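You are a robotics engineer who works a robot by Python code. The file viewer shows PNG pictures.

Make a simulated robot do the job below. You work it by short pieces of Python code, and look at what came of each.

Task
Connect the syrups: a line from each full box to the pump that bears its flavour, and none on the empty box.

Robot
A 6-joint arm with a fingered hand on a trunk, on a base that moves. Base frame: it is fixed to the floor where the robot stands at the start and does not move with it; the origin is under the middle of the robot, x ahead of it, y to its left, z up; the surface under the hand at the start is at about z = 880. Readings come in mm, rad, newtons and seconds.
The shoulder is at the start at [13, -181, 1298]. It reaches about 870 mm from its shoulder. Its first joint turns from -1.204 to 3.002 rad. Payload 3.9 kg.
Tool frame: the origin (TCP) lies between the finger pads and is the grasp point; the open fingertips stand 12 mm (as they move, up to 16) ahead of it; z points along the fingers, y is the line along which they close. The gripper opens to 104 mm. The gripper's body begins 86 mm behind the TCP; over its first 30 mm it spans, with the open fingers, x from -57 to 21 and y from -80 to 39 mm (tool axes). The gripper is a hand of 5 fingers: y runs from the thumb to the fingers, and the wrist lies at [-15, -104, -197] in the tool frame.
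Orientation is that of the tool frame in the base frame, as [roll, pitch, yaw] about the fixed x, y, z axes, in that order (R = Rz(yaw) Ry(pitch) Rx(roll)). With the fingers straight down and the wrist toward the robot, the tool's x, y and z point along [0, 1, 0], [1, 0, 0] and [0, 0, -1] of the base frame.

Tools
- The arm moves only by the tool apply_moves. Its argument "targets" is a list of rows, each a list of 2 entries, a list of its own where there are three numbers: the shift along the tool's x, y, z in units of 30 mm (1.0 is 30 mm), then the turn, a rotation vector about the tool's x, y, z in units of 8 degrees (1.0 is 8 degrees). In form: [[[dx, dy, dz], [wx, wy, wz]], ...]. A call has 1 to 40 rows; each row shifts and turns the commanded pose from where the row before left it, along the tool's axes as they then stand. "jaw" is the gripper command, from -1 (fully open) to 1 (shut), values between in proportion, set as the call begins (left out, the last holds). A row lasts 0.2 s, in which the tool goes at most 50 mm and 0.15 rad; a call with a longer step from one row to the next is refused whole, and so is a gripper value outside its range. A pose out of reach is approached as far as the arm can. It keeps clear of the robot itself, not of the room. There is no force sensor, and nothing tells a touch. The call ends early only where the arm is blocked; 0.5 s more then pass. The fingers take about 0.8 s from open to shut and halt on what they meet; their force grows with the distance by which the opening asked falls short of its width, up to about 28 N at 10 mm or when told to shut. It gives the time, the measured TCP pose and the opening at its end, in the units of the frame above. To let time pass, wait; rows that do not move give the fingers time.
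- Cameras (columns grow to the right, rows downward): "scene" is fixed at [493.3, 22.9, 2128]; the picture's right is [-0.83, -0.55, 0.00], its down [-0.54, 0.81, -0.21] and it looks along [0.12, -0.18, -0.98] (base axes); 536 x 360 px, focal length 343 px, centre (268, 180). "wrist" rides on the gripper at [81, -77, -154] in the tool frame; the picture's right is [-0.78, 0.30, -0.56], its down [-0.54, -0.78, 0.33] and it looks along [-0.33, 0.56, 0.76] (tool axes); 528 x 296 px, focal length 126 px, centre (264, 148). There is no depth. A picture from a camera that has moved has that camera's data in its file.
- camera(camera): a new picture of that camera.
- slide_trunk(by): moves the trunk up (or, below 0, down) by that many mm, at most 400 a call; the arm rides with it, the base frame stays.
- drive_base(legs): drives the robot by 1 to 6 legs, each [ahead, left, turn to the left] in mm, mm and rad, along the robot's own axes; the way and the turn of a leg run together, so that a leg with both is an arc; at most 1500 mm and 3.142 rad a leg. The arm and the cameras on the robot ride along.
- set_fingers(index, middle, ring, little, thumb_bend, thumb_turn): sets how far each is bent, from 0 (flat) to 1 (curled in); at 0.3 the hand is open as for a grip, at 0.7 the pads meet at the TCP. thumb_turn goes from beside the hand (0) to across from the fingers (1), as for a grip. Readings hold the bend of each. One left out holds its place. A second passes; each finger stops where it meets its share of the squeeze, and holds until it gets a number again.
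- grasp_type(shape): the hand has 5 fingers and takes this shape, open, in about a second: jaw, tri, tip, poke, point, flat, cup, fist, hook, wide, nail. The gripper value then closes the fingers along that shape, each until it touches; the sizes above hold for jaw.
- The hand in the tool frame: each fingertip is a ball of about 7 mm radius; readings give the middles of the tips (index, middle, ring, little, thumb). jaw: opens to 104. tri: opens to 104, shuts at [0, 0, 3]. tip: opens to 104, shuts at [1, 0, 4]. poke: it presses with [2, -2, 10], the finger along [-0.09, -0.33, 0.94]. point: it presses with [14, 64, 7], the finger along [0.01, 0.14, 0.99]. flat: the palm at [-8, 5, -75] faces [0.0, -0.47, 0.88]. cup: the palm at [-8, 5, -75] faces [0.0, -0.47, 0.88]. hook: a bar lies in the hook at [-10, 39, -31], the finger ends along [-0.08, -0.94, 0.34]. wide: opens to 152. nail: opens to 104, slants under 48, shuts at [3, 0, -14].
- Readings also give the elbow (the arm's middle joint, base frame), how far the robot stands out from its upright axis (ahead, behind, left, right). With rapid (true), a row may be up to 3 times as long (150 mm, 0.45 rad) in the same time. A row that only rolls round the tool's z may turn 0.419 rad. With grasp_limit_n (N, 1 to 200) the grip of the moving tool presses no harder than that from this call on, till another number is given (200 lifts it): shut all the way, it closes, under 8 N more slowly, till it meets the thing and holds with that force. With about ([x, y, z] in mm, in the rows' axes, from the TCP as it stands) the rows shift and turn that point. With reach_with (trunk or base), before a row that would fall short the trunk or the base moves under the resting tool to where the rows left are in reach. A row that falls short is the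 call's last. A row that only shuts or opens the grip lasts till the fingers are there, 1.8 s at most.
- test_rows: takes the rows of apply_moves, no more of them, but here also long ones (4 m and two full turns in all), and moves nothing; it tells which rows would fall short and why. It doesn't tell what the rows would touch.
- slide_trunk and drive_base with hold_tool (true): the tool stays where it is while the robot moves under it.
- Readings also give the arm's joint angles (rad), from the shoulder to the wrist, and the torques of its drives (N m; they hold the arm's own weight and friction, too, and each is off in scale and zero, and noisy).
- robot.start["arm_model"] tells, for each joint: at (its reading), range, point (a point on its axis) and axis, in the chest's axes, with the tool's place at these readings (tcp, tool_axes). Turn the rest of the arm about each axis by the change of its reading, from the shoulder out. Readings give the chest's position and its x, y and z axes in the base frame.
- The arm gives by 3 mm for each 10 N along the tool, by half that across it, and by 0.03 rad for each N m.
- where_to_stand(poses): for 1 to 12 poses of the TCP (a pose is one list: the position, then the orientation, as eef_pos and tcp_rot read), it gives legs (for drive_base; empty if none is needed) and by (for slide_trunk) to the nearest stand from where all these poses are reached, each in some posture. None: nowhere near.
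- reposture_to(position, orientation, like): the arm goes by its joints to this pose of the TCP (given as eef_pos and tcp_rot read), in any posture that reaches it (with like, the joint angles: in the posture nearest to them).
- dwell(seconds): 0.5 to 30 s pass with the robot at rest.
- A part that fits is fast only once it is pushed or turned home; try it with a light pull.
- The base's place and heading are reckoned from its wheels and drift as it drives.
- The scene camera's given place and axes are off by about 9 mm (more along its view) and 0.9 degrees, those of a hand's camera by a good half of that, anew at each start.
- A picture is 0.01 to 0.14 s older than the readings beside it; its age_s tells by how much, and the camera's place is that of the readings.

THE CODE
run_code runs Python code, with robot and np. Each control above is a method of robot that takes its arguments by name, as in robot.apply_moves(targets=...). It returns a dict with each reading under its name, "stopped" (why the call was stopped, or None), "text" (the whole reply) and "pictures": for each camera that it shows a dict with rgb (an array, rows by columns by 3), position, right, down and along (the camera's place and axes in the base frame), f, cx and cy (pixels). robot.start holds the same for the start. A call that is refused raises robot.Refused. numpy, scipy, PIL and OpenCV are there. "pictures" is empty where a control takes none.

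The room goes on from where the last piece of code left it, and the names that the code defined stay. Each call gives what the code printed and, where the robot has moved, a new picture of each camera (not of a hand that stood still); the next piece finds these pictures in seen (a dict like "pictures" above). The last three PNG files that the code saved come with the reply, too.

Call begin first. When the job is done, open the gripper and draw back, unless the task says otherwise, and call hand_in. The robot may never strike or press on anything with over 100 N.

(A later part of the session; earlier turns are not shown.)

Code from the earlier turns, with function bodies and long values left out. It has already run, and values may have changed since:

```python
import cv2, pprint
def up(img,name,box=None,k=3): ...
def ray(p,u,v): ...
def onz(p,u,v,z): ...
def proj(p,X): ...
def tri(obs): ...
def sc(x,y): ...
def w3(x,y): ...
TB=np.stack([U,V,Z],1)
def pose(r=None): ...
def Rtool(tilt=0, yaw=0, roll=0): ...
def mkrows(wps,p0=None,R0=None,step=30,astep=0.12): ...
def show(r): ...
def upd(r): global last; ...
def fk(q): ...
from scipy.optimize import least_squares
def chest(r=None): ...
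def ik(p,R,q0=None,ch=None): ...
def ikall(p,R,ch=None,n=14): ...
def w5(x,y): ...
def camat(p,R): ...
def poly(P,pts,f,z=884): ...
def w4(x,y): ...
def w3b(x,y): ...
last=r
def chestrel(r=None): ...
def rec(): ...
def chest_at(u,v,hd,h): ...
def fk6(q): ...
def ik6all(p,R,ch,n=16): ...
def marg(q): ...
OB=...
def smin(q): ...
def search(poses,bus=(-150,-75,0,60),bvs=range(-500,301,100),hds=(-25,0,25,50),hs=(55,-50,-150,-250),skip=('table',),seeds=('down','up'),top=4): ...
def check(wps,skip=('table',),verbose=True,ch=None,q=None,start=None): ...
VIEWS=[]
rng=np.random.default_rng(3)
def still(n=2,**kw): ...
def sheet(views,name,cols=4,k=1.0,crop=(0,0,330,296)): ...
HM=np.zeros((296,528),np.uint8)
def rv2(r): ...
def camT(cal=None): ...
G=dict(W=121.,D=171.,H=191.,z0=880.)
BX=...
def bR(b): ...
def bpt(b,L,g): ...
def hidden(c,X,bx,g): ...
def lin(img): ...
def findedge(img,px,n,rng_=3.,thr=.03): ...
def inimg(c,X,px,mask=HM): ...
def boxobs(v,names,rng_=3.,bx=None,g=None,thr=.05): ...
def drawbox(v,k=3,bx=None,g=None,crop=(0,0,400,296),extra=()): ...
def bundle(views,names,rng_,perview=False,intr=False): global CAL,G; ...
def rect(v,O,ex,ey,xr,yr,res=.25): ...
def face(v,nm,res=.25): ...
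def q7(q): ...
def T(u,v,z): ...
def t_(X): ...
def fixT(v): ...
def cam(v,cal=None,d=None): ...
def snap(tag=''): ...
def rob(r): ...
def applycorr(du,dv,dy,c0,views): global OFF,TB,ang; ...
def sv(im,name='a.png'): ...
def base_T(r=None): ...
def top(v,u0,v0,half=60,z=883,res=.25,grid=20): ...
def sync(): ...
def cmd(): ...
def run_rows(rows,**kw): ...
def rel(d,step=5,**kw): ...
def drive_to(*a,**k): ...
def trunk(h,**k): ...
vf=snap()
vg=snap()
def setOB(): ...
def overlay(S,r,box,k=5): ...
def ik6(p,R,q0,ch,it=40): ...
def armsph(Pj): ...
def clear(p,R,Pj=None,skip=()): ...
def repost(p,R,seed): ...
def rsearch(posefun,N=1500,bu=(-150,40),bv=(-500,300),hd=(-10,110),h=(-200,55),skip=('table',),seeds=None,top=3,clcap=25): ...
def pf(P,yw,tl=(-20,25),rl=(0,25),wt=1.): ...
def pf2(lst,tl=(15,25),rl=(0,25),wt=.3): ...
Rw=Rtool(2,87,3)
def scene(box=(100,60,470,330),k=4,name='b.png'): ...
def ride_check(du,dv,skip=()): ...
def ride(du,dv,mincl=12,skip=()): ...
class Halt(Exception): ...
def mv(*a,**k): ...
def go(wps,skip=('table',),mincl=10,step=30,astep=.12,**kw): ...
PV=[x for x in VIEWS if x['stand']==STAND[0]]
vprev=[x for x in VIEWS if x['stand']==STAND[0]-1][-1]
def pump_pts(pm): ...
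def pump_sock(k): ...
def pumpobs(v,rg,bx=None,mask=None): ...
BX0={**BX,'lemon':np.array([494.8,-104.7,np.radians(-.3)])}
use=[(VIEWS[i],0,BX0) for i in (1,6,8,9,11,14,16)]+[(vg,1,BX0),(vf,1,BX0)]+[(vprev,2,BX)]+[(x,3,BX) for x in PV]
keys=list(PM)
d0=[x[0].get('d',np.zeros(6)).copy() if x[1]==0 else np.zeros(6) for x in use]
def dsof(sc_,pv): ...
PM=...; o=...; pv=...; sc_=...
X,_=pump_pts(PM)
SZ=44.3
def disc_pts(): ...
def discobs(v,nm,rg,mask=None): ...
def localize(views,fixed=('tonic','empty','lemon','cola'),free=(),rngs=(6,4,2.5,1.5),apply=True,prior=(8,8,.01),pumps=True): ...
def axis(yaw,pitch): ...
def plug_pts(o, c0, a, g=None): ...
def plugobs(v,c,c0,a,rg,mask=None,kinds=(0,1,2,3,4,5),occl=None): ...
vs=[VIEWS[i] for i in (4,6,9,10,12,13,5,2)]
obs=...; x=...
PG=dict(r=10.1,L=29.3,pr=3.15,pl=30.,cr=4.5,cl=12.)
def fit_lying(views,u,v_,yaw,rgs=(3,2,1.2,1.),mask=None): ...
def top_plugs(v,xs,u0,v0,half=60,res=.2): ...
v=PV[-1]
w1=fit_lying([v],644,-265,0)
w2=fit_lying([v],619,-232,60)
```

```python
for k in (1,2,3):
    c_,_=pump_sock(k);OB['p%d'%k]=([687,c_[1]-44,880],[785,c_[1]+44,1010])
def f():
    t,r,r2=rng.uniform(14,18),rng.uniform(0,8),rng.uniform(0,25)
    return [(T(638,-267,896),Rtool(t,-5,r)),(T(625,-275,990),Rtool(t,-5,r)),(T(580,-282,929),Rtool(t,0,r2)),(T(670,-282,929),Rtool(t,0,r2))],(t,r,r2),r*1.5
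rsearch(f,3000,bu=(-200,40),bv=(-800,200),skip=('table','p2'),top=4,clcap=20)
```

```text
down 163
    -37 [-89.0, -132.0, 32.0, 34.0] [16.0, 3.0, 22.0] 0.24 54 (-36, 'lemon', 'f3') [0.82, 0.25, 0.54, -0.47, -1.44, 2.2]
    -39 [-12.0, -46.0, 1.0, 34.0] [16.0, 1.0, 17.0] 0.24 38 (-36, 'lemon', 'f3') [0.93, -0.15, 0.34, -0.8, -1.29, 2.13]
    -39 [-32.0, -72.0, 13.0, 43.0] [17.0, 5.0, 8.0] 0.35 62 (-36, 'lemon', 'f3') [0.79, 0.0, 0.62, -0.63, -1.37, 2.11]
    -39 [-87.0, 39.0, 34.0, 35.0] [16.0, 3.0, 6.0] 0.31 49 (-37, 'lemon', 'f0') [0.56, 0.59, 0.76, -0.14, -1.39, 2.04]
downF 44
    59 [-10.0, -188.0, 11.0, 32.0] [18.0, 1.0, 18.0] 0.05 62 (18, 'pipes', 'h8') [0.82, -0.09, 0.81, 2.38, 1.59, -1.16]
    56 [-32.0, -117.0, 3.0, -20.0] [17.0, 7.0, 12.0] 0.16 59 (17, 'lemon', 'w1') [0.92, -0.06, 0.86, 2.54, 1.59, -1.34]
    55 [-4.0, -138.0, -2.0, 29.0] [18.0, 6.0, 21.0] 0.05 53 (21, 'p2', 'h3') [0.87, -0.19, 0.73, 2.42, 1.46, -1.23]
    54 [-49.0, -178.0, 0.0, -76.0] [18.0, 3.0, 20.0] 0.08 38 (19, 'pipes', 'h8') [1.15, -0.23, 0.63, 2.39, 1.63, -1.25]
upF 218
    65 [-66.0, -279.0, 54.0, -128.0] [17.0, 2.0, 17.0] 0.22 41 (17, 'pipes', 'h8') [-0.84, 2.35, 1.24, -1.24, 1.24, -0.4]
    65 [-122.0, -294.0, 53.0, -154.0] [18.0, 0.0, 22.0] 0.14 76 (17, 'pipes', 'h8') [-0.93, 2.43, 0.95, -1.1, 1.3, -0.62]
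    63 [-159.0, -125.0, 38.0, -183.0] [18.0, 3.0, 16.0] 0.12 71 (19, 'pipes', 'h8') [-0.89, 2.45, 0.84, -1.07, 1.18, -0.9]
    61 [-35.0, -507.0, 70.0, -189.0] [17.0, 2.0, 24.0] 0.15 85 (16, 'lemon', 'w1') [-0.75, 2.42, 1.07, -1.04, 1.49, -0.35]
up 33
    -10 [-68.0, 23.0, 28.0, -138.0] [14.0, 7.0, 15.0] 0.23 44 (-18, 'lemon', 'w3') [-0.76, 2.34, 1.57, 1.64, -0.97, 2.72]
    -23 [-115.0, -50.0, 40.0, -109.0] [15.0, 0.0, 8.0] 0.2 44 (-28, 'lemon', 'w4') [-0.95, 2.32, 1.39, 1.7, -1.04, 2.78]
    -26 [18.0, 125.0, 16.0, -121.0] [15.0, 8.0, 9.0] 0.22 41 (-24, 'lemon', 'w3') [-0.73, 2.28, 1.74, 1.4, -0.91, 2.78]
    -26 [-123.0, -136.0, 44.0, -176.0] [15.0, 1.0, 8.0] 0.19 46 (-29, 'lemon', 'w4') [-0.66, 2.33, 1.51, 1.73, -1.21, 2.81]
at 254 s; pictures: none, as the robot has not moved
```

```python
from scipy.optimize import minimize
def evalstand(st,poses,seed,skip):
    ch=chest_at(st[0],st[1],st[2],float(np.clip(st[3],-290,55)));q=np.array(seed,float);m=9;cl=(99,);sm=999;E=0;qs=[]
    for p,R in poses:
        q,e,Pj=ik6(p,R,q,ch,25);E+=max(0,e-.5);qs.append(q)
        m=min(m,marg(q));cl=min(cl,clear(p,R,Pj,skip));sm=min(sm,smin(q))
    return E,m,sm,cl,qs
def best_stand(poses,st0,seed,skip=('table',),fixh=False,fixhd=False,clcap=25,umax=20,vmax=290):
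    st0=np.array(st0,float);sc=np.array([60,60,8*(not fixhd),40*(not fixh)])
    def f(x):
        st=st0+x*sc;E,m,sm,cl,qs=evalstand(st,poses,seed,skip)
        return 3*E-(min(m,.35)*100+2*min(cl[0],clcap)+min(sm,75)*.5)+max(0,st[0]-umax)+max(0,st[1]-vmax)+max(0,st[3]-55)+max(0,-230-st[3])+.3*np.abs(x).sum()
    o=minimize(f,np.zeros(4),method='Nelder-Mead',options=dict(maxfev=250,initial_simplex=np.r_[np.zeros((1,4)),np.eye(4)]))
    st=st0+o.x*sc;E,m,sm,cl,qs=evalstand(st,poses,seed,skip)
    print('stand',st.round(),'E %.1f m %.2f sv %d'%(E,m,sm),cl,np.round(qs[0],2).tolist(),np.round(qs[-1],2).tolist());return st
poses=[(T(638,-267,896),Rtool(16,-5,2)),(T(615,-275,980),Rtool(16,-5,10)),(T(600,-282,929),Rtool(16,0,15)),(T(670,-282,929),Rtool(16,0,15))]
st=best_stand(poses,(-100,-280,52,-160),[-0.84, 2.35, 1.24, -1.24, 1.24, -0.4],('table','p2'),fixh=True)
def relpose(p,R,st):
    # pose that, held fixed to the base, becomes (p,R) at stand st
    bu,bv,hd=base_T();Rz=rv2([0,0,np.radians(hd-st[2])])
    return T(bu,bv,0)+Rz@(p-T(st[0],st[1],0)),Rz@R
def drive_check(st,skip=()):
    p,R=pose();q,e,Pj=ik6(p,R,last['joint angles'],chest());bu,bv,hd=base_T();cl=(999,);b0=np.array([bu,bv,0]);b1=np.array([st[0],st[1],0])
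    for a,b in [(a,0) for a in np.linspace(0,1,14)]+[(1,b) for b in np.linspace(0,1,8)]:
        Rz=rv2([0,0,np.radians(st[2]-hd)*b]);bb=b0+(b1-b0)*a
        cl=min(cl,clear(T(*(bb+Rz@(t_(p)-b0))),Rz@R,(Pj-b0)@Rz.T+bb,skip))
    return cl
def goto_stand(st,mincl=15):
    cl=drive_check(st);print('drive clearance',cl)
    if cl[0]<mincl: raise Halt('drive')
    r=drive_to(st[0],st[1],st[2])
    if r['stopped']: raise Halt(r['stopped'])
    return r
sync()
pr,Rr=relpose(T(600,-290,1110),Rtool(16,20,15),st);print(t_(pr))
check([(T(578,-479,1120),Rw),(pr,Rr)])
```

```text
stand [-143. -282.   57. -160.] E 0.0 m 0.27 sv 75 (13, 'pipes', 'h8') [-0.88, 2.29, 0.88, -1.13, 1.32, -0.71] [-0.7, 2.14, 0.85, -1.13, 1.22, -0.92]
[ 559.6 -572.4 1110. ]
check ok True margin 0.31 sv 85 (88, 'p3', 'h11', [580.0, -481.0, 1055.0]) q [0.09, 2.07, 1.2, -1.54, 1.61, -1.17] elbow [ 279. -787. 1287.]
at 254 s; pictures: none, as the robot has not moved
```

```python
r=go([(T(578,-479,1120),Rw),(pr,Rr)])
goto_stand(st)
upd(robot.grasp_type(shape='tri'));r=still(3,jaw=.35,grasp_limit_n=200);print(r['fingertips'])
v1=sync();localize([v1])
r=go([(T(590,-280,980),Rtool(16,0,8))],step=20)
v2=snap()
r=go([(T(620,-267,940),Rtool(16,-5,2))],step=15)
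v3=snap();localize([v1,v2,v3])
w1=fit_lying([v2,v3],641,-267,-5)
sv(np.hstack([top_plugs(v2,[w1],640,-255,60),top_plugs(v3,[w1],640,-255,60)]))
```

```text
check ok True margin 0.31 sv 85 (88, 'p3', 'h11', [580.0, -481.0, 1055.0]) q [0.09, 2.07, 1.2, -1.54, 1.61, -1.17] elbow [ 279. -787. 1287.]
t 257.2 stopped None T [ 560.2 -572.3 1111.6] w 25.7 q [0.101, 2.072, 0.0, 1.218, -1.546, 1.609, -1.148] elbowT [ 277.2 -790.4 1286.5]
   dev [0.6 0.2 1.6] tq [9.95, 20.21, -0.47, -1.97, 0.07, -0.11, -0.02]
drive clearance (101, 'cups', 'h12')
t 260.7 stopped None T [ 595.7 -287.5 1110.5] w 25.7 q [0.098, 2.073, 0.0, 1.216, -1.545, 1.607, -1.15] elbowT [ 291.1 -473.9 1290.6]
base [-147.4 -280.9   57.4]
t 261.6 stopped None T [ 595.6 -288.  1110.7] w 95.9 q [0.096, 2.073, 0.0, 1.216, -1.545, 1.609, -1.152] elbowT [ 289.2 -473.1 1288.8]
t 263.7 stopped None T [ 595.6 -288.  1110.7] w 32.7 q [0.098, 2.073, 0.0, 1.216, -1.545, 1.609, -1.152] elbowT [ 289.2 -473.1 1288.8]
[[9.1, 24.2, 3.5], [-9.2, 23.7, 3.1], [-25.2, -6.8, -55.5], [-35.9, -8.6, -61.9], [-0.7, -23.5, 2.9]]
loc n 93 med 0.33 corr [-6.8 -1.6] yaw -0.37 {}
check ok True margin 0.42 sv 84 (57, 'lemon', 'h6', [590.0, -280.0, 980.0]) q [-0.36, 2.13, 1.21, -1.44, 1.47, -0.68] elbow [ 315. -406. 1273.]
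t 265.8 stopped None T [ 587.9 -279.5  979.9] w 34.0 q [-0.34, 2.131, 0.0, 1.234, -1.45, 1.484, -0.663] elbowT [ 312.8 -409.1 1274.1]
   dev [-2.1  0.5 -0.1] tq [13.79, 18.35, -0.64, -3.01, 0.06, 0.24, -0.01]
check ok True margin 0.28 sv 95 (26, 'lemon', 'w1', [620.0, -267.0, 940.0]) q [-0.74, 2.29, 0.94, -1.21, 1.41, -0.71] elbow [ 331. -325. 1250.]
t 267.2 stopped None T [ 619.5 -266.6  939.5] w 34.0 q [-0.714, 2.288, 0.0, 0.969, -1.223, 1.414, -0.695] elbowT [ 328.5 -327.  1254.6]
   dev [-0.5  0.4 -0.5] tq [18.39, 12.63, -0.49, -3.59, -0.19, 0.11, 0.03]
loc n 267 med 0.53 corr [ 2.  -0.4] yaw -0.00 {}
plug [ 633.3 -268.4   -5.7] n 30 med 0.31
at 267 s; pictures: scene, wrist, a.png
```

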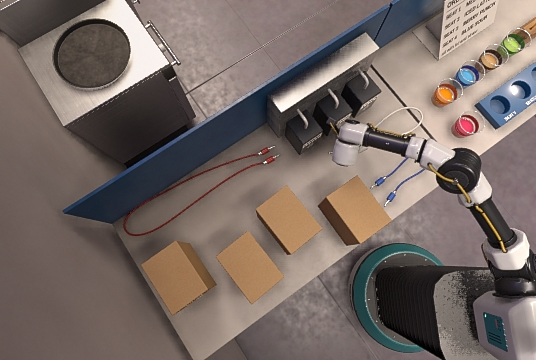

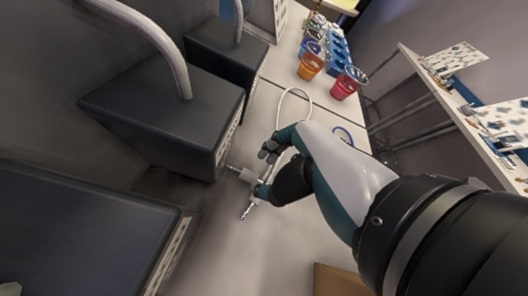

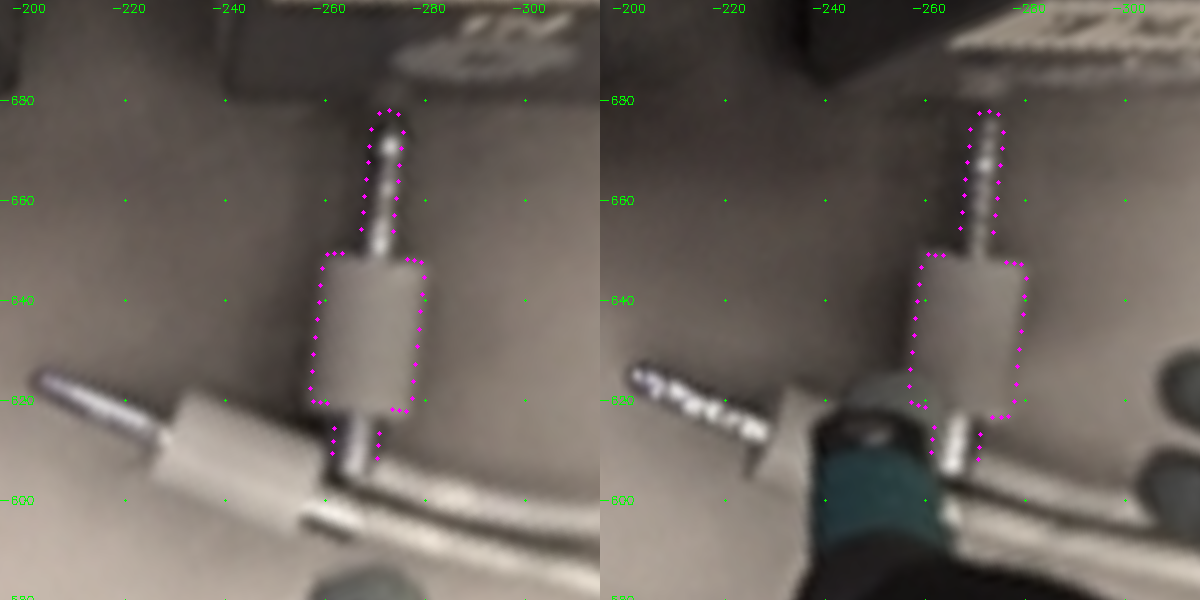

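```python
applycorr(5.,2.,np.radians(.37),v1['pT'].copy(),[])
for v in (v1,v2,v3): fixT(v);v['d']=np.zeros(6)
r=go([(T(570,-290,990),Rtool(25,20,8)),(T(560,-300,985),Rtool(38,35,8))],step=20)
v4=snap()
localize([v4],rngs=(3.5,2.5,1.5))
for v in (v1,v2,v3): fixT(v);v['d']=np.zeros(6)
XP,_=pump_pts(PM)
sv(np.vstack([np.hstack([drawbox(v,2,extra=[XP]) for v in vv]) for vv in ((v1,v2),(v3,v4))]))
```

```text
check ok False margin 0.23 sv 3 (24, 'lemon', 'w1', [617.0, -269.0, 948.0]) q [0.32, 1.71, 1.9, -2.03, 1.61, -0.65] elbow [ 336. -438. 1050.]
Traceback (most recent call last):
  File "code76", line 4, in <module>
    r=go([(T(570,-290,990),Rtool(25,20,8)),(T(560,-300,985),Rtool(38,35,8))],step=20)
  File "code69", line 10, in go
    if not ok or cl[0]<mincl or sm<12: raise Halt('own check')
                                       ^^^^^^^^^^^^^^^^^^^^^^^
Halt: own check
at 267 s; pictures: none, as the robot has not moved
```

```python
def find_view(X,nrm,center,span=(60,60,40),tl=(15,45),yw=(-10,60),rl=(-5,25),N=300,top=3):
    c=[]
    for i in range(N):
        P=np.array(center)+rng.uniform(-1,1,3)*span;a=(rng.uniform(*tl),rng.uniform(*yw),rng.uniform(*rl));R=Rtool(*a)
        cm=cam(dict(pT=P,RT=TB.T@R));px=proj(cm,X);ok=inimg(cm,X,px)&~hidden(cm,X,BX,G)
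        d=cm['position']-X;dn=np.linalg.norm(d,axis=1);c.append(((ok*np.clip(d@nrm/dn,0,.6)*200/dn).sum(),P,a))
    c.sort(key=lambda a:-a[0]);out=[]
    for sc,P,a in c[:120]:
        ok,m,cl,q,sm=check([(T(*P),Rtool(*a))],verbose=False,start=cmd())
        if ok and m>.12 and sm>45 and cl[0]>15:
            print(round(sc),P.round(),np.round(a),round(m,2),round(sm),cl[:3]);out.append((T(*P),Rtool(*a)))
            if len(out)>=top: break
    return out
ws=find_view(XP,np.array([-1.,0,0]),(590,-270,1000))
```

```text
Traceback (most recent call last):
  File "code77", line 15, in <module>
    ws=find_view(XP,np.array([-1.,0,0]),(590,-270,1000))
                 ^^
NameError: name 'XP' is not defined
at 267 s; pictures: none, as the robot has not moved
```

```python
XP,_=pump_pts(PM)
ws=find_view(XP,np.array([-1.,0,0]),(590,-270,1000))
r=go([ws[0]],step=20)
v4=snap()
localize([v4],rngs=(3.5,2.5,1.5))
for v in (v1,v2,v3): fixT(v);v['d']=np.zeros(6)
sv(np.vstack([np.hstack([drawbox(v,2,extra=[XP]) for v in vv]) for vv in ((v1,v2),(v3,v4))]))
```

```text
49 [ 550. -251.  977.] [35. -5. 22.] 0.32 49 (17, 'lemon', 'h6')
46 [ 563. -280.  969.] [21.  6.  4.] 0.33 80 (18, 'lemon', 'w1')
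44 [ 537. -253. 1000.] [17. 25. -2.] 0.3 79 (16, 'lemon', 'h5')
check ok True margin 0.32 sv 49 (17, 'lemon', 'h6', [583.0, -257.0, 961.0]) q [-0.03, 1.92, 1.67, -1.81, 1.52, -0.0] elbow [ 316. -473. 1239.]
t 268.8 stopped None T [ 547.8 -249.4  977.1] w 34.0 q [-0.037, 1.943, 0.0, 1.691, -1.798, 1.52, 0.019] elbowT [ 313.5 -473.6 1245.4]
   dev [-2.2  1.6 -0. ] tq [10.78, 18.42, -0.35, -1.78, 0.06, 0.06, -0.08]
loc n 138 med 0.08 corr [ 0.7 -2.3] yaw -0.33 {}
at 269 s; pictures: scene, wrist, a.png
```

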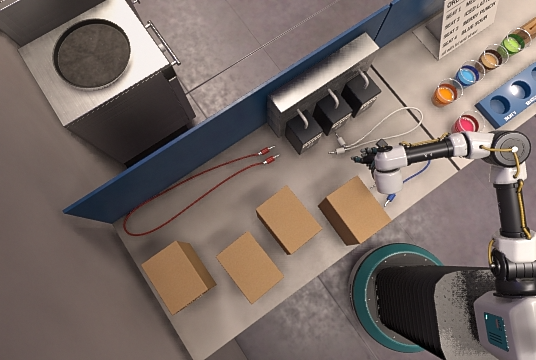

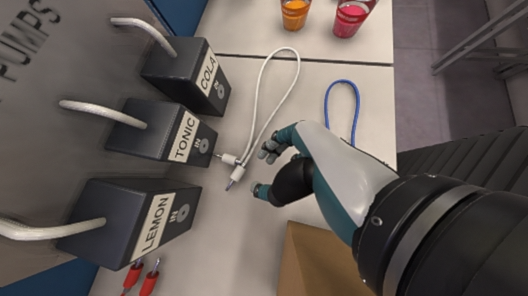

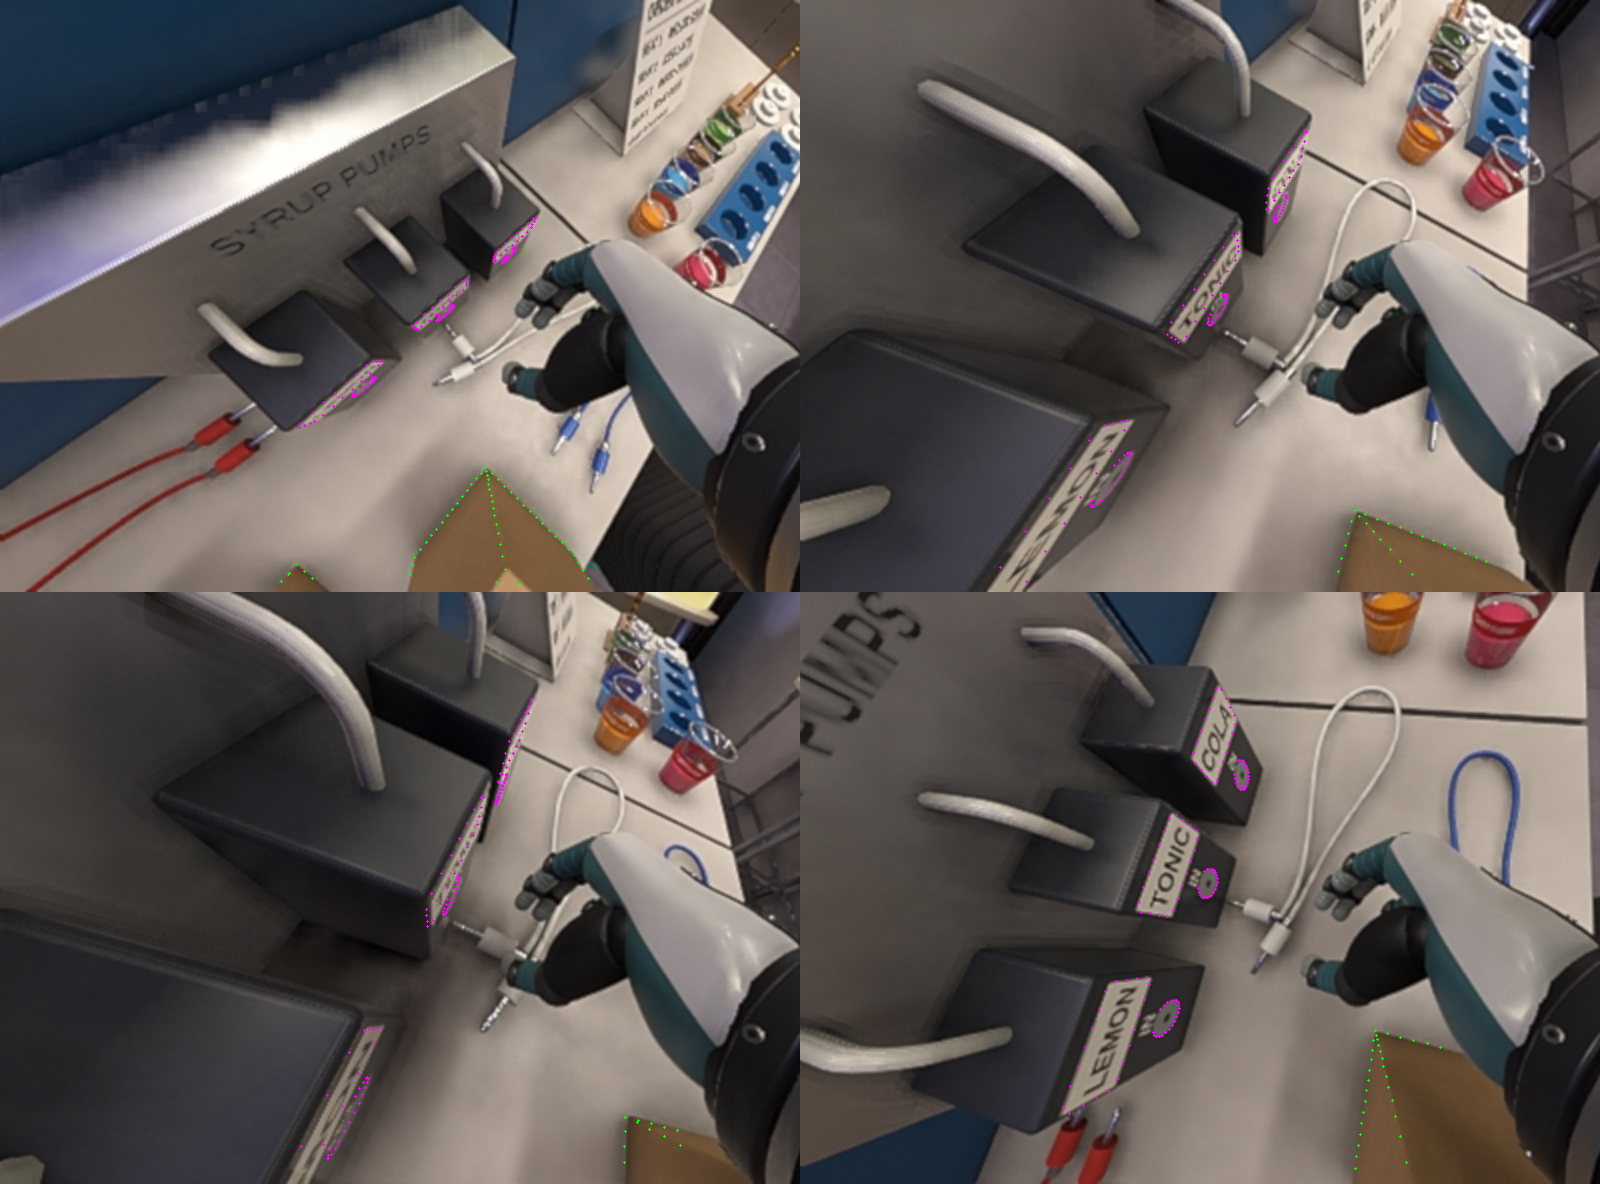

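```python
def pumpobs(v,rg,bx=None,mask=None):
    c=cam(v);X,X2=pump_pts(PM);px=proj(c,X)
    ok=inimg(c,X,px,HM if mask is None else mask)&~hidden(c,X,bx or BX,G)&(c['position'][0]<PM['u']-15)
    d=proj(c,X2)-px;d/=np.linalg.norm(d,axis=1)[:,None];n=np.stack([-d[:,1],d[:,0]],1)
    t=(X2-X);t/=np.linalg.norm(t,axis=1)[:,None];nf=np.cross([1.,0,0],t)
    scale=np.abs(((proj(c,X+nf)-px)*n).sum(1))   # px per mm across the edge, on the face
    ok&=scale*13>rg+.8
    idx=np.where(ok)[0]
    if len(idx)==0: return idx,np.zeros((0,2)),np.zeros((0,2))
    e,ok2,_=findedge(lin(v['rgb']),px[idx],n[idx],rg,.06)
    return idx[ok2],e[ok2],n[idx][ok2]
localize([v4,v2,v3],rngs=(2.5,1.5,1.))
for vv in ([v4],[v2],[v3],[v2,v3,v4]): w1=fit_lying(vv,640,-270,-5)
def dev(v):
    # true (vision) tool pose minus commanded pose, table axes
    c=cam(v);p,R=cmd();return c['p']-t_(p),np.degrees(cv2.Rodrigues(c['R']@(TB.T@R).T)[0].ravel())
print(dev(v4))
TL=16
def grasp_pose(x,back=3.,z=896.,tl=None,rl=0):
    a=axis(np.radians(x[2]),0);return T(x[0]-back*a[0],x[1]-back*a[1],z),Rtool(TL if tl is None else tl,x[2],rl)
p,R=grasp_pose(w1,z=925,rl=1)
r=go([(T(600,-270,960),Rtool(18,-5,5)),(p,R)],step=15,jaw=.36)
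v5=snap();localize([v5],rngs=(2,1.2),apply=False,prior=(.7,.7,.001));print(dev(v5))
w1b=fit_lying([v5],*w1)
up(v5['rgb'],'a.png',(190,110,320,240),7)
```

```text
loc n 285 med 0.10 corr [1.1 0.7] yaw 0.09 {}
plug [ 639.7 -267.5   -9.6] n 22 med 0.24
plug [ 639.8 -267.    -6.3] n 28 med 0.30
plug [ 640.4 -267.8   -8.8] n 7 med 0.01
plug [ 640.1 -267.1   -7.3] n 57 med 0.33
(array([-0.1,  0.2,  0.5]), array([ 0.1, -0.2,  0. ]))
check ok True margin 0.25 sv 66 (24, 'pipes', 'h8', [637.0, -267.0, 925.0]) q [-0.85, 2.31, 0.83, -1.13, 1.41, -0.73] elbow [ 344. -307. 1232.]
t 270.9 stopped None T [ 636.4 -266.2  923.8] w 34.0 q [-0.822, 2.314, 0.0, 0.871, -1.147, 1.412, -0.705] elbowT [ 344.7 -310.6 1239.6]
   dev [-0.7  0.5 -1.2] tq [18.46, 12.09, -0.53, -4.21, -0.12, 0.28, -0.08]
loc n 3 med 0.12 corr [0.5 0.2] yaw -0.01 {}
(array([ 1.8,  0.8, -0.5]), array([0.3, 0.2, 0.2]))
Traceback (most recent call last):
  File "code79", line 25, in <module>
    w1b=fit_lying([v5],*w1)
  File "code72", line 13, in fit_lying
    x=least_squares(lambda x:rob(raw(x)/.4),x,method='lm').x
      ~~~~~~~~~~~~~^^^^^^^^^^^^^^^^^^^^^^^^^^^^^^^^^^^^^^^
  File "code72", line 13, in <lambda>
    x=least_squares(lambda x:rob(raw(x)/.4),x,method='lm').x
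                                 ~~~^^^
  File "code72", line 12, in raw
    return np.concatenate(res)
           ~~~~~~~~~~~~~~^^^^^
ValueError: need at least one array to concatenate
at 271 s; pictures: scene, wrist
```

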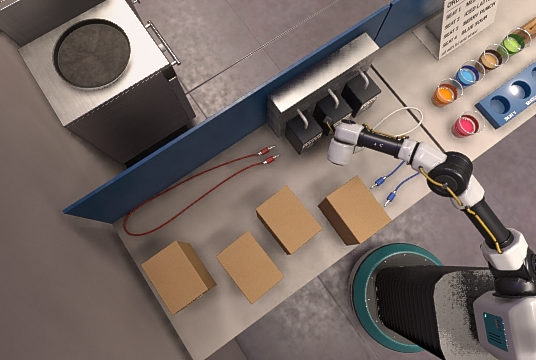

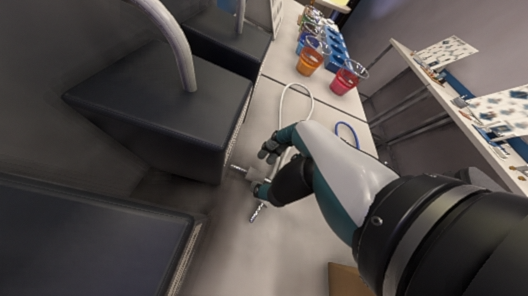

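```python
p,R=grasp_pose(w1,back=2.5,z=896,rl=1)
r=go([(p,R)],step=5,skip=('table','p2'),mincl=-5)
va=snap()
r=still(1,jaw=1,grasp_limit_n=200);r=still(3);print(r['fingertips'])
vb=snap()
r=rel([-8,0,14],step=4);print(r['fingertips'])
vc=snap()
sheet([va['rgb'],vb['rgb'],vc['rgb']],'a.png',3,7,(215,130,295,215))
```

```text
check ok True margin 0.23 sv 86 (9, 'pipes', 'h8', [638.0, -267.0, 896.0]) q [-0.92, 2.31, 0.83, -1.1, 1.36, -0.71] elbow [ 348. -301. 1218.]
t 272.6 stopped None T [ 636.5 -266.8  896.1] w 34.0 q [-0.89, 2.313, 0.0, 0.864, -1.119, 1.36, -0.686] elbowT [ 344.1 -306.  1224.5]
   dev [-1.1 -0.   0.1] tq [18.57, 10.15, -0.39, -4.18, -0.12, 0.16, -0.05]
t 274.6 stopped None T [ 636.4 -267.   896. ] w 11.9 q [-0.89, 2.313, 0.0, 0.866, -1.121, 1.36, -0.686] elbowT [ 347.2 -308.6 1225. ]
t 275.3 stopped None T [ 636.5 -267.1  896. ] w 11.8 q [-0.89, 2.313, 0.0, 0.866, -1.121, 1.36, -0.686] elbowT [ 347.2 -308.6 1225. ]
[[10.4, 12.9, 3.9], [-5.8, 15.2, 3.8], [-24.8, -4.6, -64.7], [-36.9, -5.1, -70.3], [0.1, -13.6, 2.9]]
t 276.7 stopped None T [ 629.5 -267.8  909.8] w 11.6 q [-0.822, 2.302, 0.0, 0.923, -1.164, 1.386, -0.66] elbowT [ 343.4 -316.1 1234.9]
   dev [-0.1 -0.9 -0.2] tq [19.04, 11.3, -0.42, -3.69, -0.22, 0.26, -0.08]
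[[10.4, 12.9, 3.9], [-4.0, 14.2, 2.5], [-24.6, -4.0, -65.4], [-37.8, -4.6, -70.5], [1.9, -15.3, 2.4]]
at 277 s; pictures: scene, wrist, a.png
```

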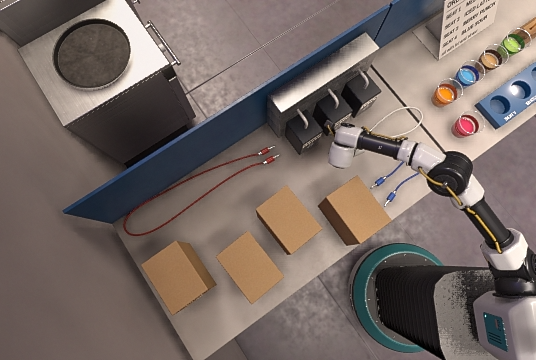

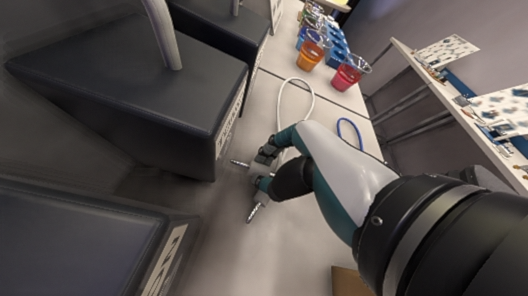

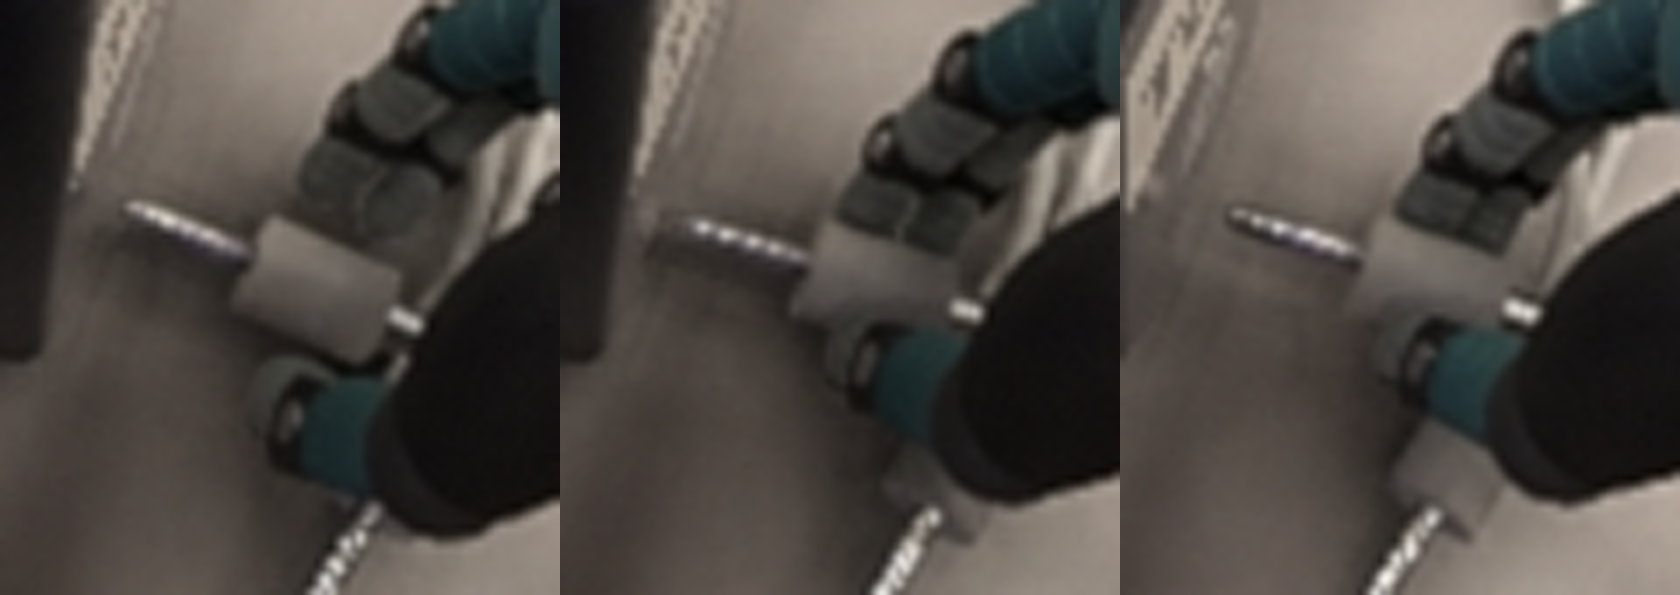

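```python
r=go([(T(600,-275,945),Rtool(18,-3,6)),(T(565,-275,965),Rtool(24,0,10))],step=12,skip=('table','p2'))
print(r['fingertips'])
vd=snap();localize([vd],rngs=(2.5,1.5,1.))
print(dev(vd))
def toolcam():
    return cam(dict(pT=np.zeros(3),RT=np.eye(3)))
TC=toolcam()
def zoom(v,pts=(),crop=(220,140,290,195),k=16,gain=1.,grid=True):
    im=cv2.resize(v['rgb'][crop[1]:crop[3],crop[0]:crop[2]],None,fx=k,fy=k,interpolation=cv2.INTER_CUBIC)
    im=np.clip(im*gain,0,255).astype(np.uint8)
    for P,col in pts:
        for a,b in np.atleast_2d(P): cv2.circle(im,(int(round((a-crop[0]+.5)*k)),int(round((b-crop[1]+.5)*k))),2,col,-1)
    return im
def inhand_from_table(v,x):
    c=cam(v);return c['R'].T@(np.r_[x[:2],890.]-c['p']),c['R'].T@axis(np.radians(x[2]),0)
c0,a0=inhand_from_table(va,w1);print(c0,a0.round(3).tolist())
pts=[(proj(TC,plug_pts(TC['position'],c0,a0)[0]),(255,0,255))]
sv(np.vstack([np.hstack([zoom(va,pts,k=11,gain=1.5),zoom(vb,pts,k=11,gain=1.5)]),np.hstack([zoom(vc,pts,k=11,gain=1.5),zoom(vd,pts,k=11,gain=1.2)])]))
```

```text
check ok True margin 0.30 sv 73 (12, 'lemon', 'w1', [610.0, -272.0, 933.0]) q [-0.18, 2.01, 1.5, -1.68, 1.52, -0.37] elbow [ 320. -446. 1257.]
t 278.8 stopped None T [ 563.5 -275.1  965.1] w 11.3 q [-0.169, 2.014, 0.0, 1.522, -1.684, 1.529, -0.36] elbowT [ 318.9 -451.  1258.5]
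   dev [-1.5 -0.1  0.1] tq [11.57, 18.51, -0.45, -2.03, -0.03, 0.25, 0.0]
[[9.0, 14.0, 4.0], [-7.9, 12.8, 2.9], [-24.6, -4.0, -65.4], [-37.8, -4.6, -70.5], [5.1, -15.2, 3.5]]
loc n 135 med 0.08 corr [-0.2  0.8] yaw -0.04 {}
(array([ 0.2, -2.3, -0.1]), array([ 0.1, -0. ,  0.3]))
[ 2.2 -1.2  5.9] [0.962, 0.003, 0.274]
at 279 s; pictures: scene, wrist, a.png
```

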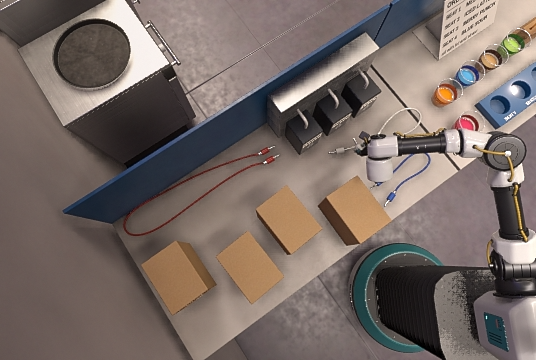

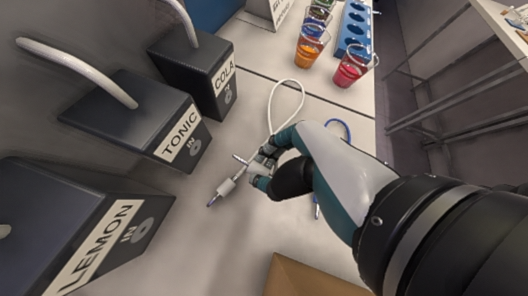

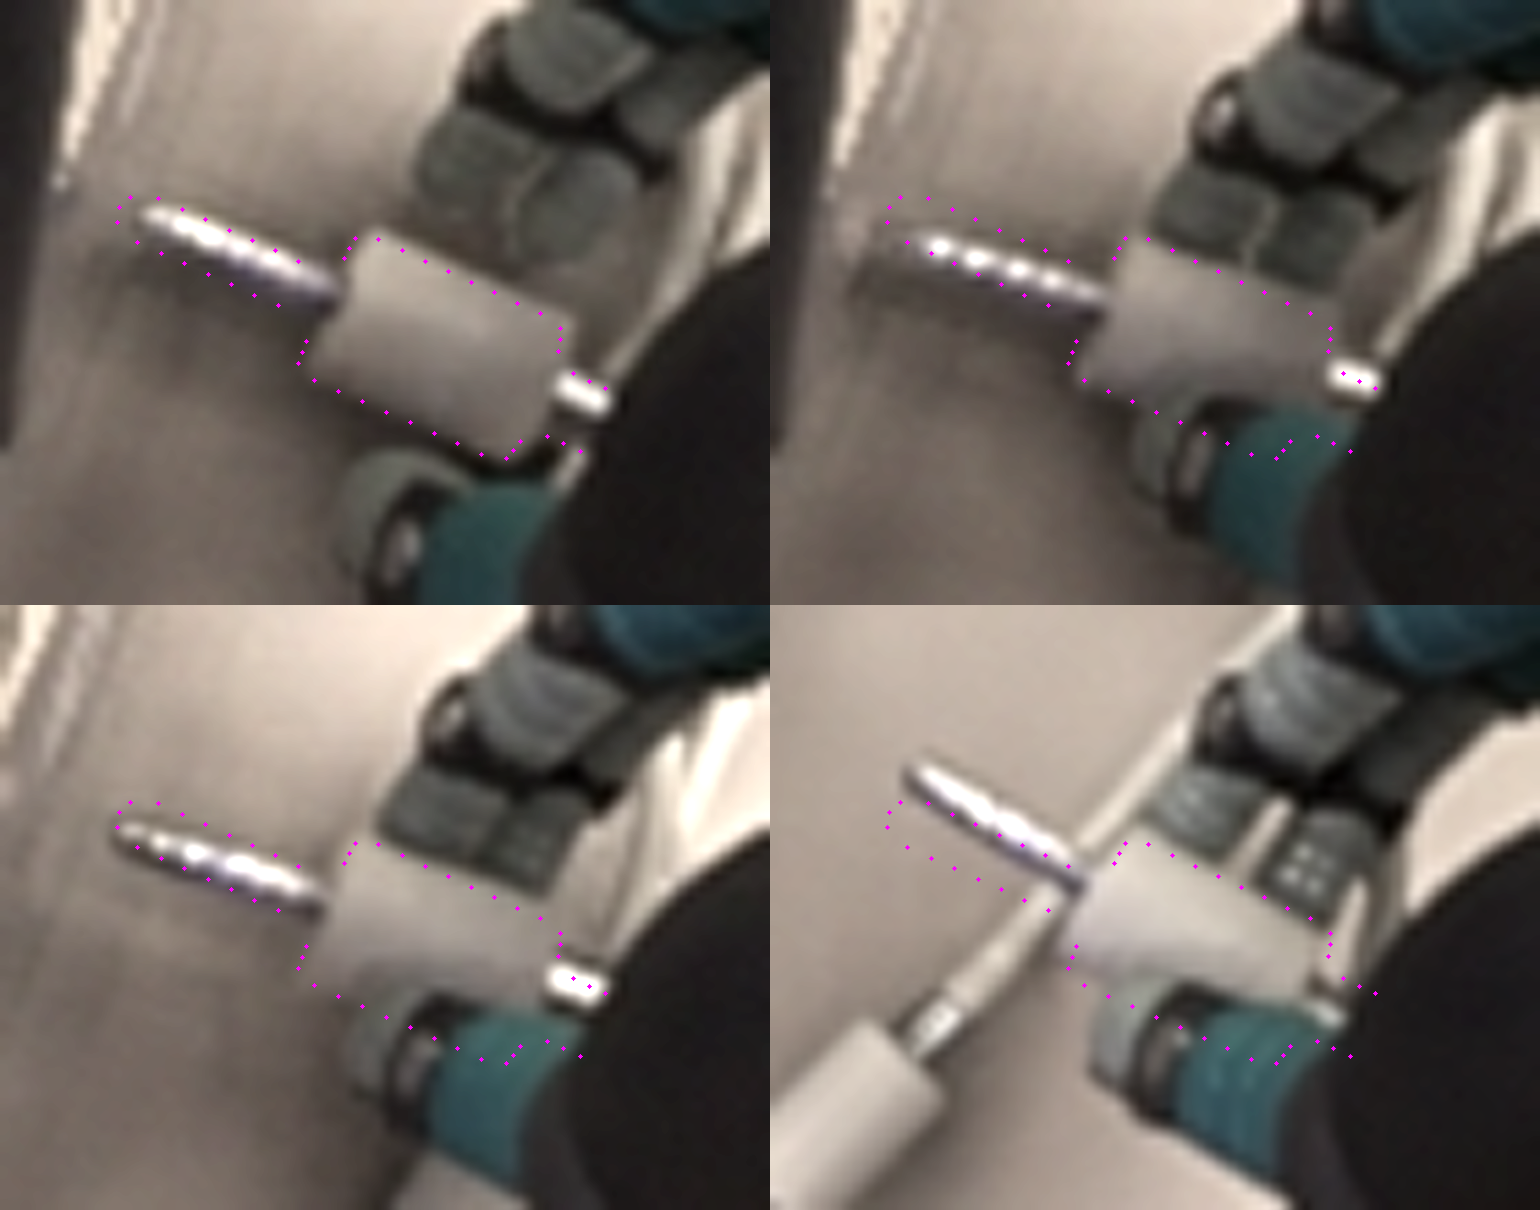

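```python
ims=[zoom(vd,pts,k=11)]
for i in range(3):
    r=upd(robot.dwell(seconds=2));print(r['fingertips'],r['bend']);ims.append(zoom(snap(),pts,k=11))
sv(np.vstack([np.hstack(ims[:2]),np.hstack(ims[2:])]))
```

```text
t 280.8 stopped None T [ 563.4 -274.4  965.1] w 11.8 q [-0.169, 2.014, 0.0, 1.52, -1.684, 1.529, -0.36] elbowT [ 317.8 -447.5 1258.9]
[[8.6, 13.9, 4.4], [-10.1, 12.1, 2.9], [-24.6, -4.0, -65.4], [-37.8, -4.6, -70.5], [-0.3, -14.0, 2.1]] [0.64, 0.66, 1.0, 1.0, 0.64, 1.0]
t 282.9 stopped None T [ 563.4 -274.4  965.2] w 0.0 q [-0.169, 2.014, 0.0, 1.52, -1.684, 1.529, -0.36] elbowT [ 317.8 -447.5 1258.9]
[[7.7, 4.2, 3.7], [-9.1, 2.2, 2.7], [-24.8, -6.1, -59.3], [-36.0, -8.6, -65.9], [0.4, 0.8, 0.9]] [0.71, 0.71, 0.98, 0.99, 0.7, 1.0]
t 284.9 stopped None T [ 563.4 -274.4  965.2] w 0.0 q [-0.169, 2.014, 0.0, 1.52, -1.684, 1.529, -0.36] elbowT [ 317.8 -447.5 1258.9]
[[7.7, 4.2, 3.7], [-7.7, 4.8, 3.2], [-24.9, -6.2, -67.0], [-36.5, -6.8, -69.8], [0.4, 0.8, 0.9]] [0.71, 0.71, 1.0, 1.0, 0.7, 1.0]
at 285 s; pictures: scene, wrist, a.png
```

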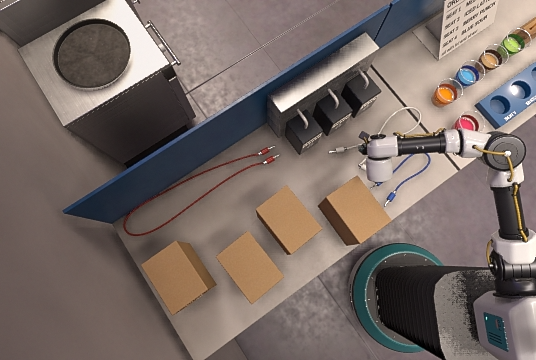

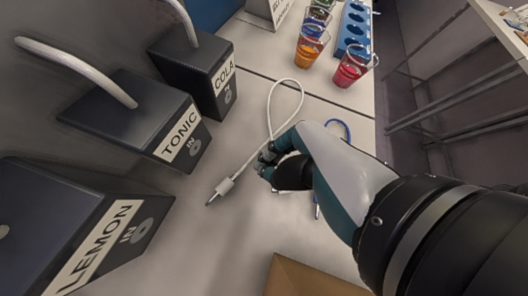

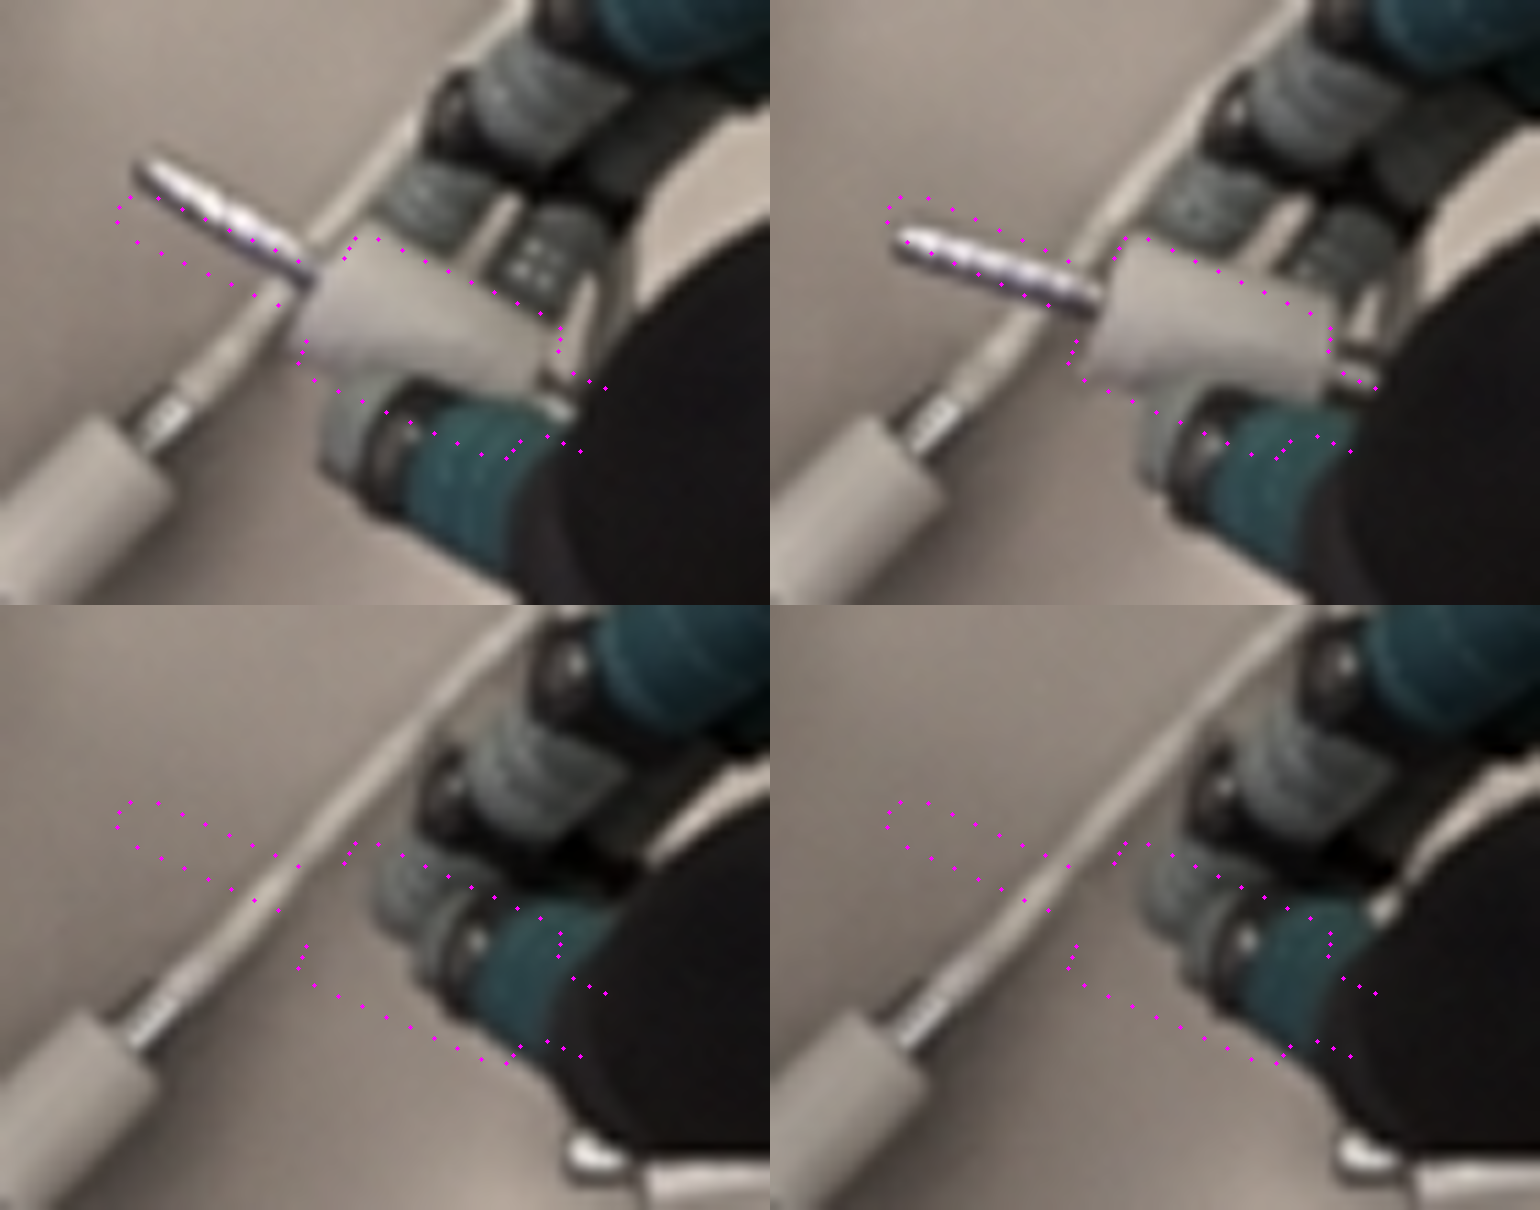

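```python
r=go([(T(575,-270,1040),Rtool(24,0,10))],step=20,jaw=.3,grasp_limit_n=10)
v=snap();localize([v],rngs=(2.5,1.5,1.))
S=scene((290,90,440,220),7)
upd(robot.grasp_type(shape='nail'))
ims=[]
for j in (0,.2,.42,.6,.8,1.):
    r=still(3,jaw=j);print(j,r['fingertips'][0],r['fingertips'][4],r['bend']);ims.append(snap()['rgb'])
sheet(ims,'a.png',3,5,(225,110,325,225))
r=still(3,jaw=.35)
```

```text
check ok True margin 0.43 sv 78 (45, 'lemon', 'h6', [567.0, -273.0, 984.0]) q [-0.12, 2.12, 1.4, -1.58, 1.58, -0.51] elbow [ 304. -437. 1293.]
t 286.2 stopped None T [ 572.8 -271.4 1039.1] w 35.2 q [-0.101, 2.124, 0.0, 1.422, -1.578, 1.593, -0.494] elbowT [ 303.  -441.8 1294.4]
   dev [-2.2 -1.4 -0.9] tq [12.74, 17.55, -0.48, -2.29, -0.16, 0.19, -0.08]
loc n 132 med 0.11 corr [ 1.2 -0.3] yaw 0.05 {}
t 287.1 stopped None T [ 573.6 -272.1 1039.5] w 92.5 q [-0.098, 2.124, 0.0, 1.426, -1.58, 1.595, -0.494] elbowT [ 301.6 -443.7 1293.2]
t 289.0 stopped None T [ 573.6 -272.1 1039.5] w 51.5 q [-0.098, 2.124, 0.0, 1.426, -1.58, 1.595, -0.494] elbowT [ 301.6 -443.7 1293.2]
0 [0.2, 32.7, -11.3] [-0.5, -34.1, -12.8] [0.56, 0.93, 0.95, 0.96, 0.38, 1.0]
t 290.0 stopped None T [ 573.6 -272.1 1039.5] w 43.2 q [-0.098, 2.124, 0.0, 1.426, -1.58, 1.595, -0.494] elbowT [ 301.6 -443.7 1293.2]
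0.2 [0.7, 27.8, -14.0] [0.5, -29.1, -14.9] [0.63, 0.93, 0.95, 0.96, 0.41, 1.0]
t 291.4 stopped None T [ 573.6 -272.1 1039.5] w 30.3 q [-0.098, 2.124, 0.0, 1.426, -1.58, 1.595, -0.494] elbowT [ 301.6 -443.7 1293.2]
0.42 [2.0, 22.5, -14.6] [2.7, -22.6, -14.7] [0.7, 0.93, 0.95, 0.96, 0.5, 1.0]
t 293.0 stopped None T [ 573.6 -272.1 1039.5] w 21.3 q [-0.098, 2.124, 0.0, 1.426, -1.58, 1.595, -0.494] elbowT [ 301.6 -443.7 1293.2]
0.6 [3.2, 17.4, -14.0] [2.6, -17.6, -15.4] [0.72, 0.93, 0.95, 0.96, 0.5, 1.0]
t 294.4 stopped None T [ 573.6 -272.1 1039.5] w 10.7 q [-0.098, 2.124, 0.0, 1.426, -1.58, 1.595, -0.494] elbowT [ 301.6 -443.7 1293.2]
0.8 [3.3, 13.0, -13.4] [2.2, -13.5, -15.0] [0.74, 0.93, 0.95, 0.96, 0.5, 1.0]
t 296.0 stopped None T [ 573.6 -272.1 1039.5] w 0.2 q [-0.098, 2.124, 0.0, 1.426, -1.58, 1.595, -0.494] elbowT [ 301.6 -443.7 1293.2]
1.0 [4.3, 3.0, -13.4] [1.8, -7.5, -15.1] [0.77, 0.97, 0.98, 0.99, 0.51, 1.0]
t 297.3 stopped None T [ 573.6 -272.1 1039.5] w 33.5 q [-0.098, 2.124, 0.0, 1.426, -1.58, 1.595, -0.494] elbowT [ 301.6 -443.7 1293.2]
at 297 s; pictures: scene, wrist, b.png, a.png
```

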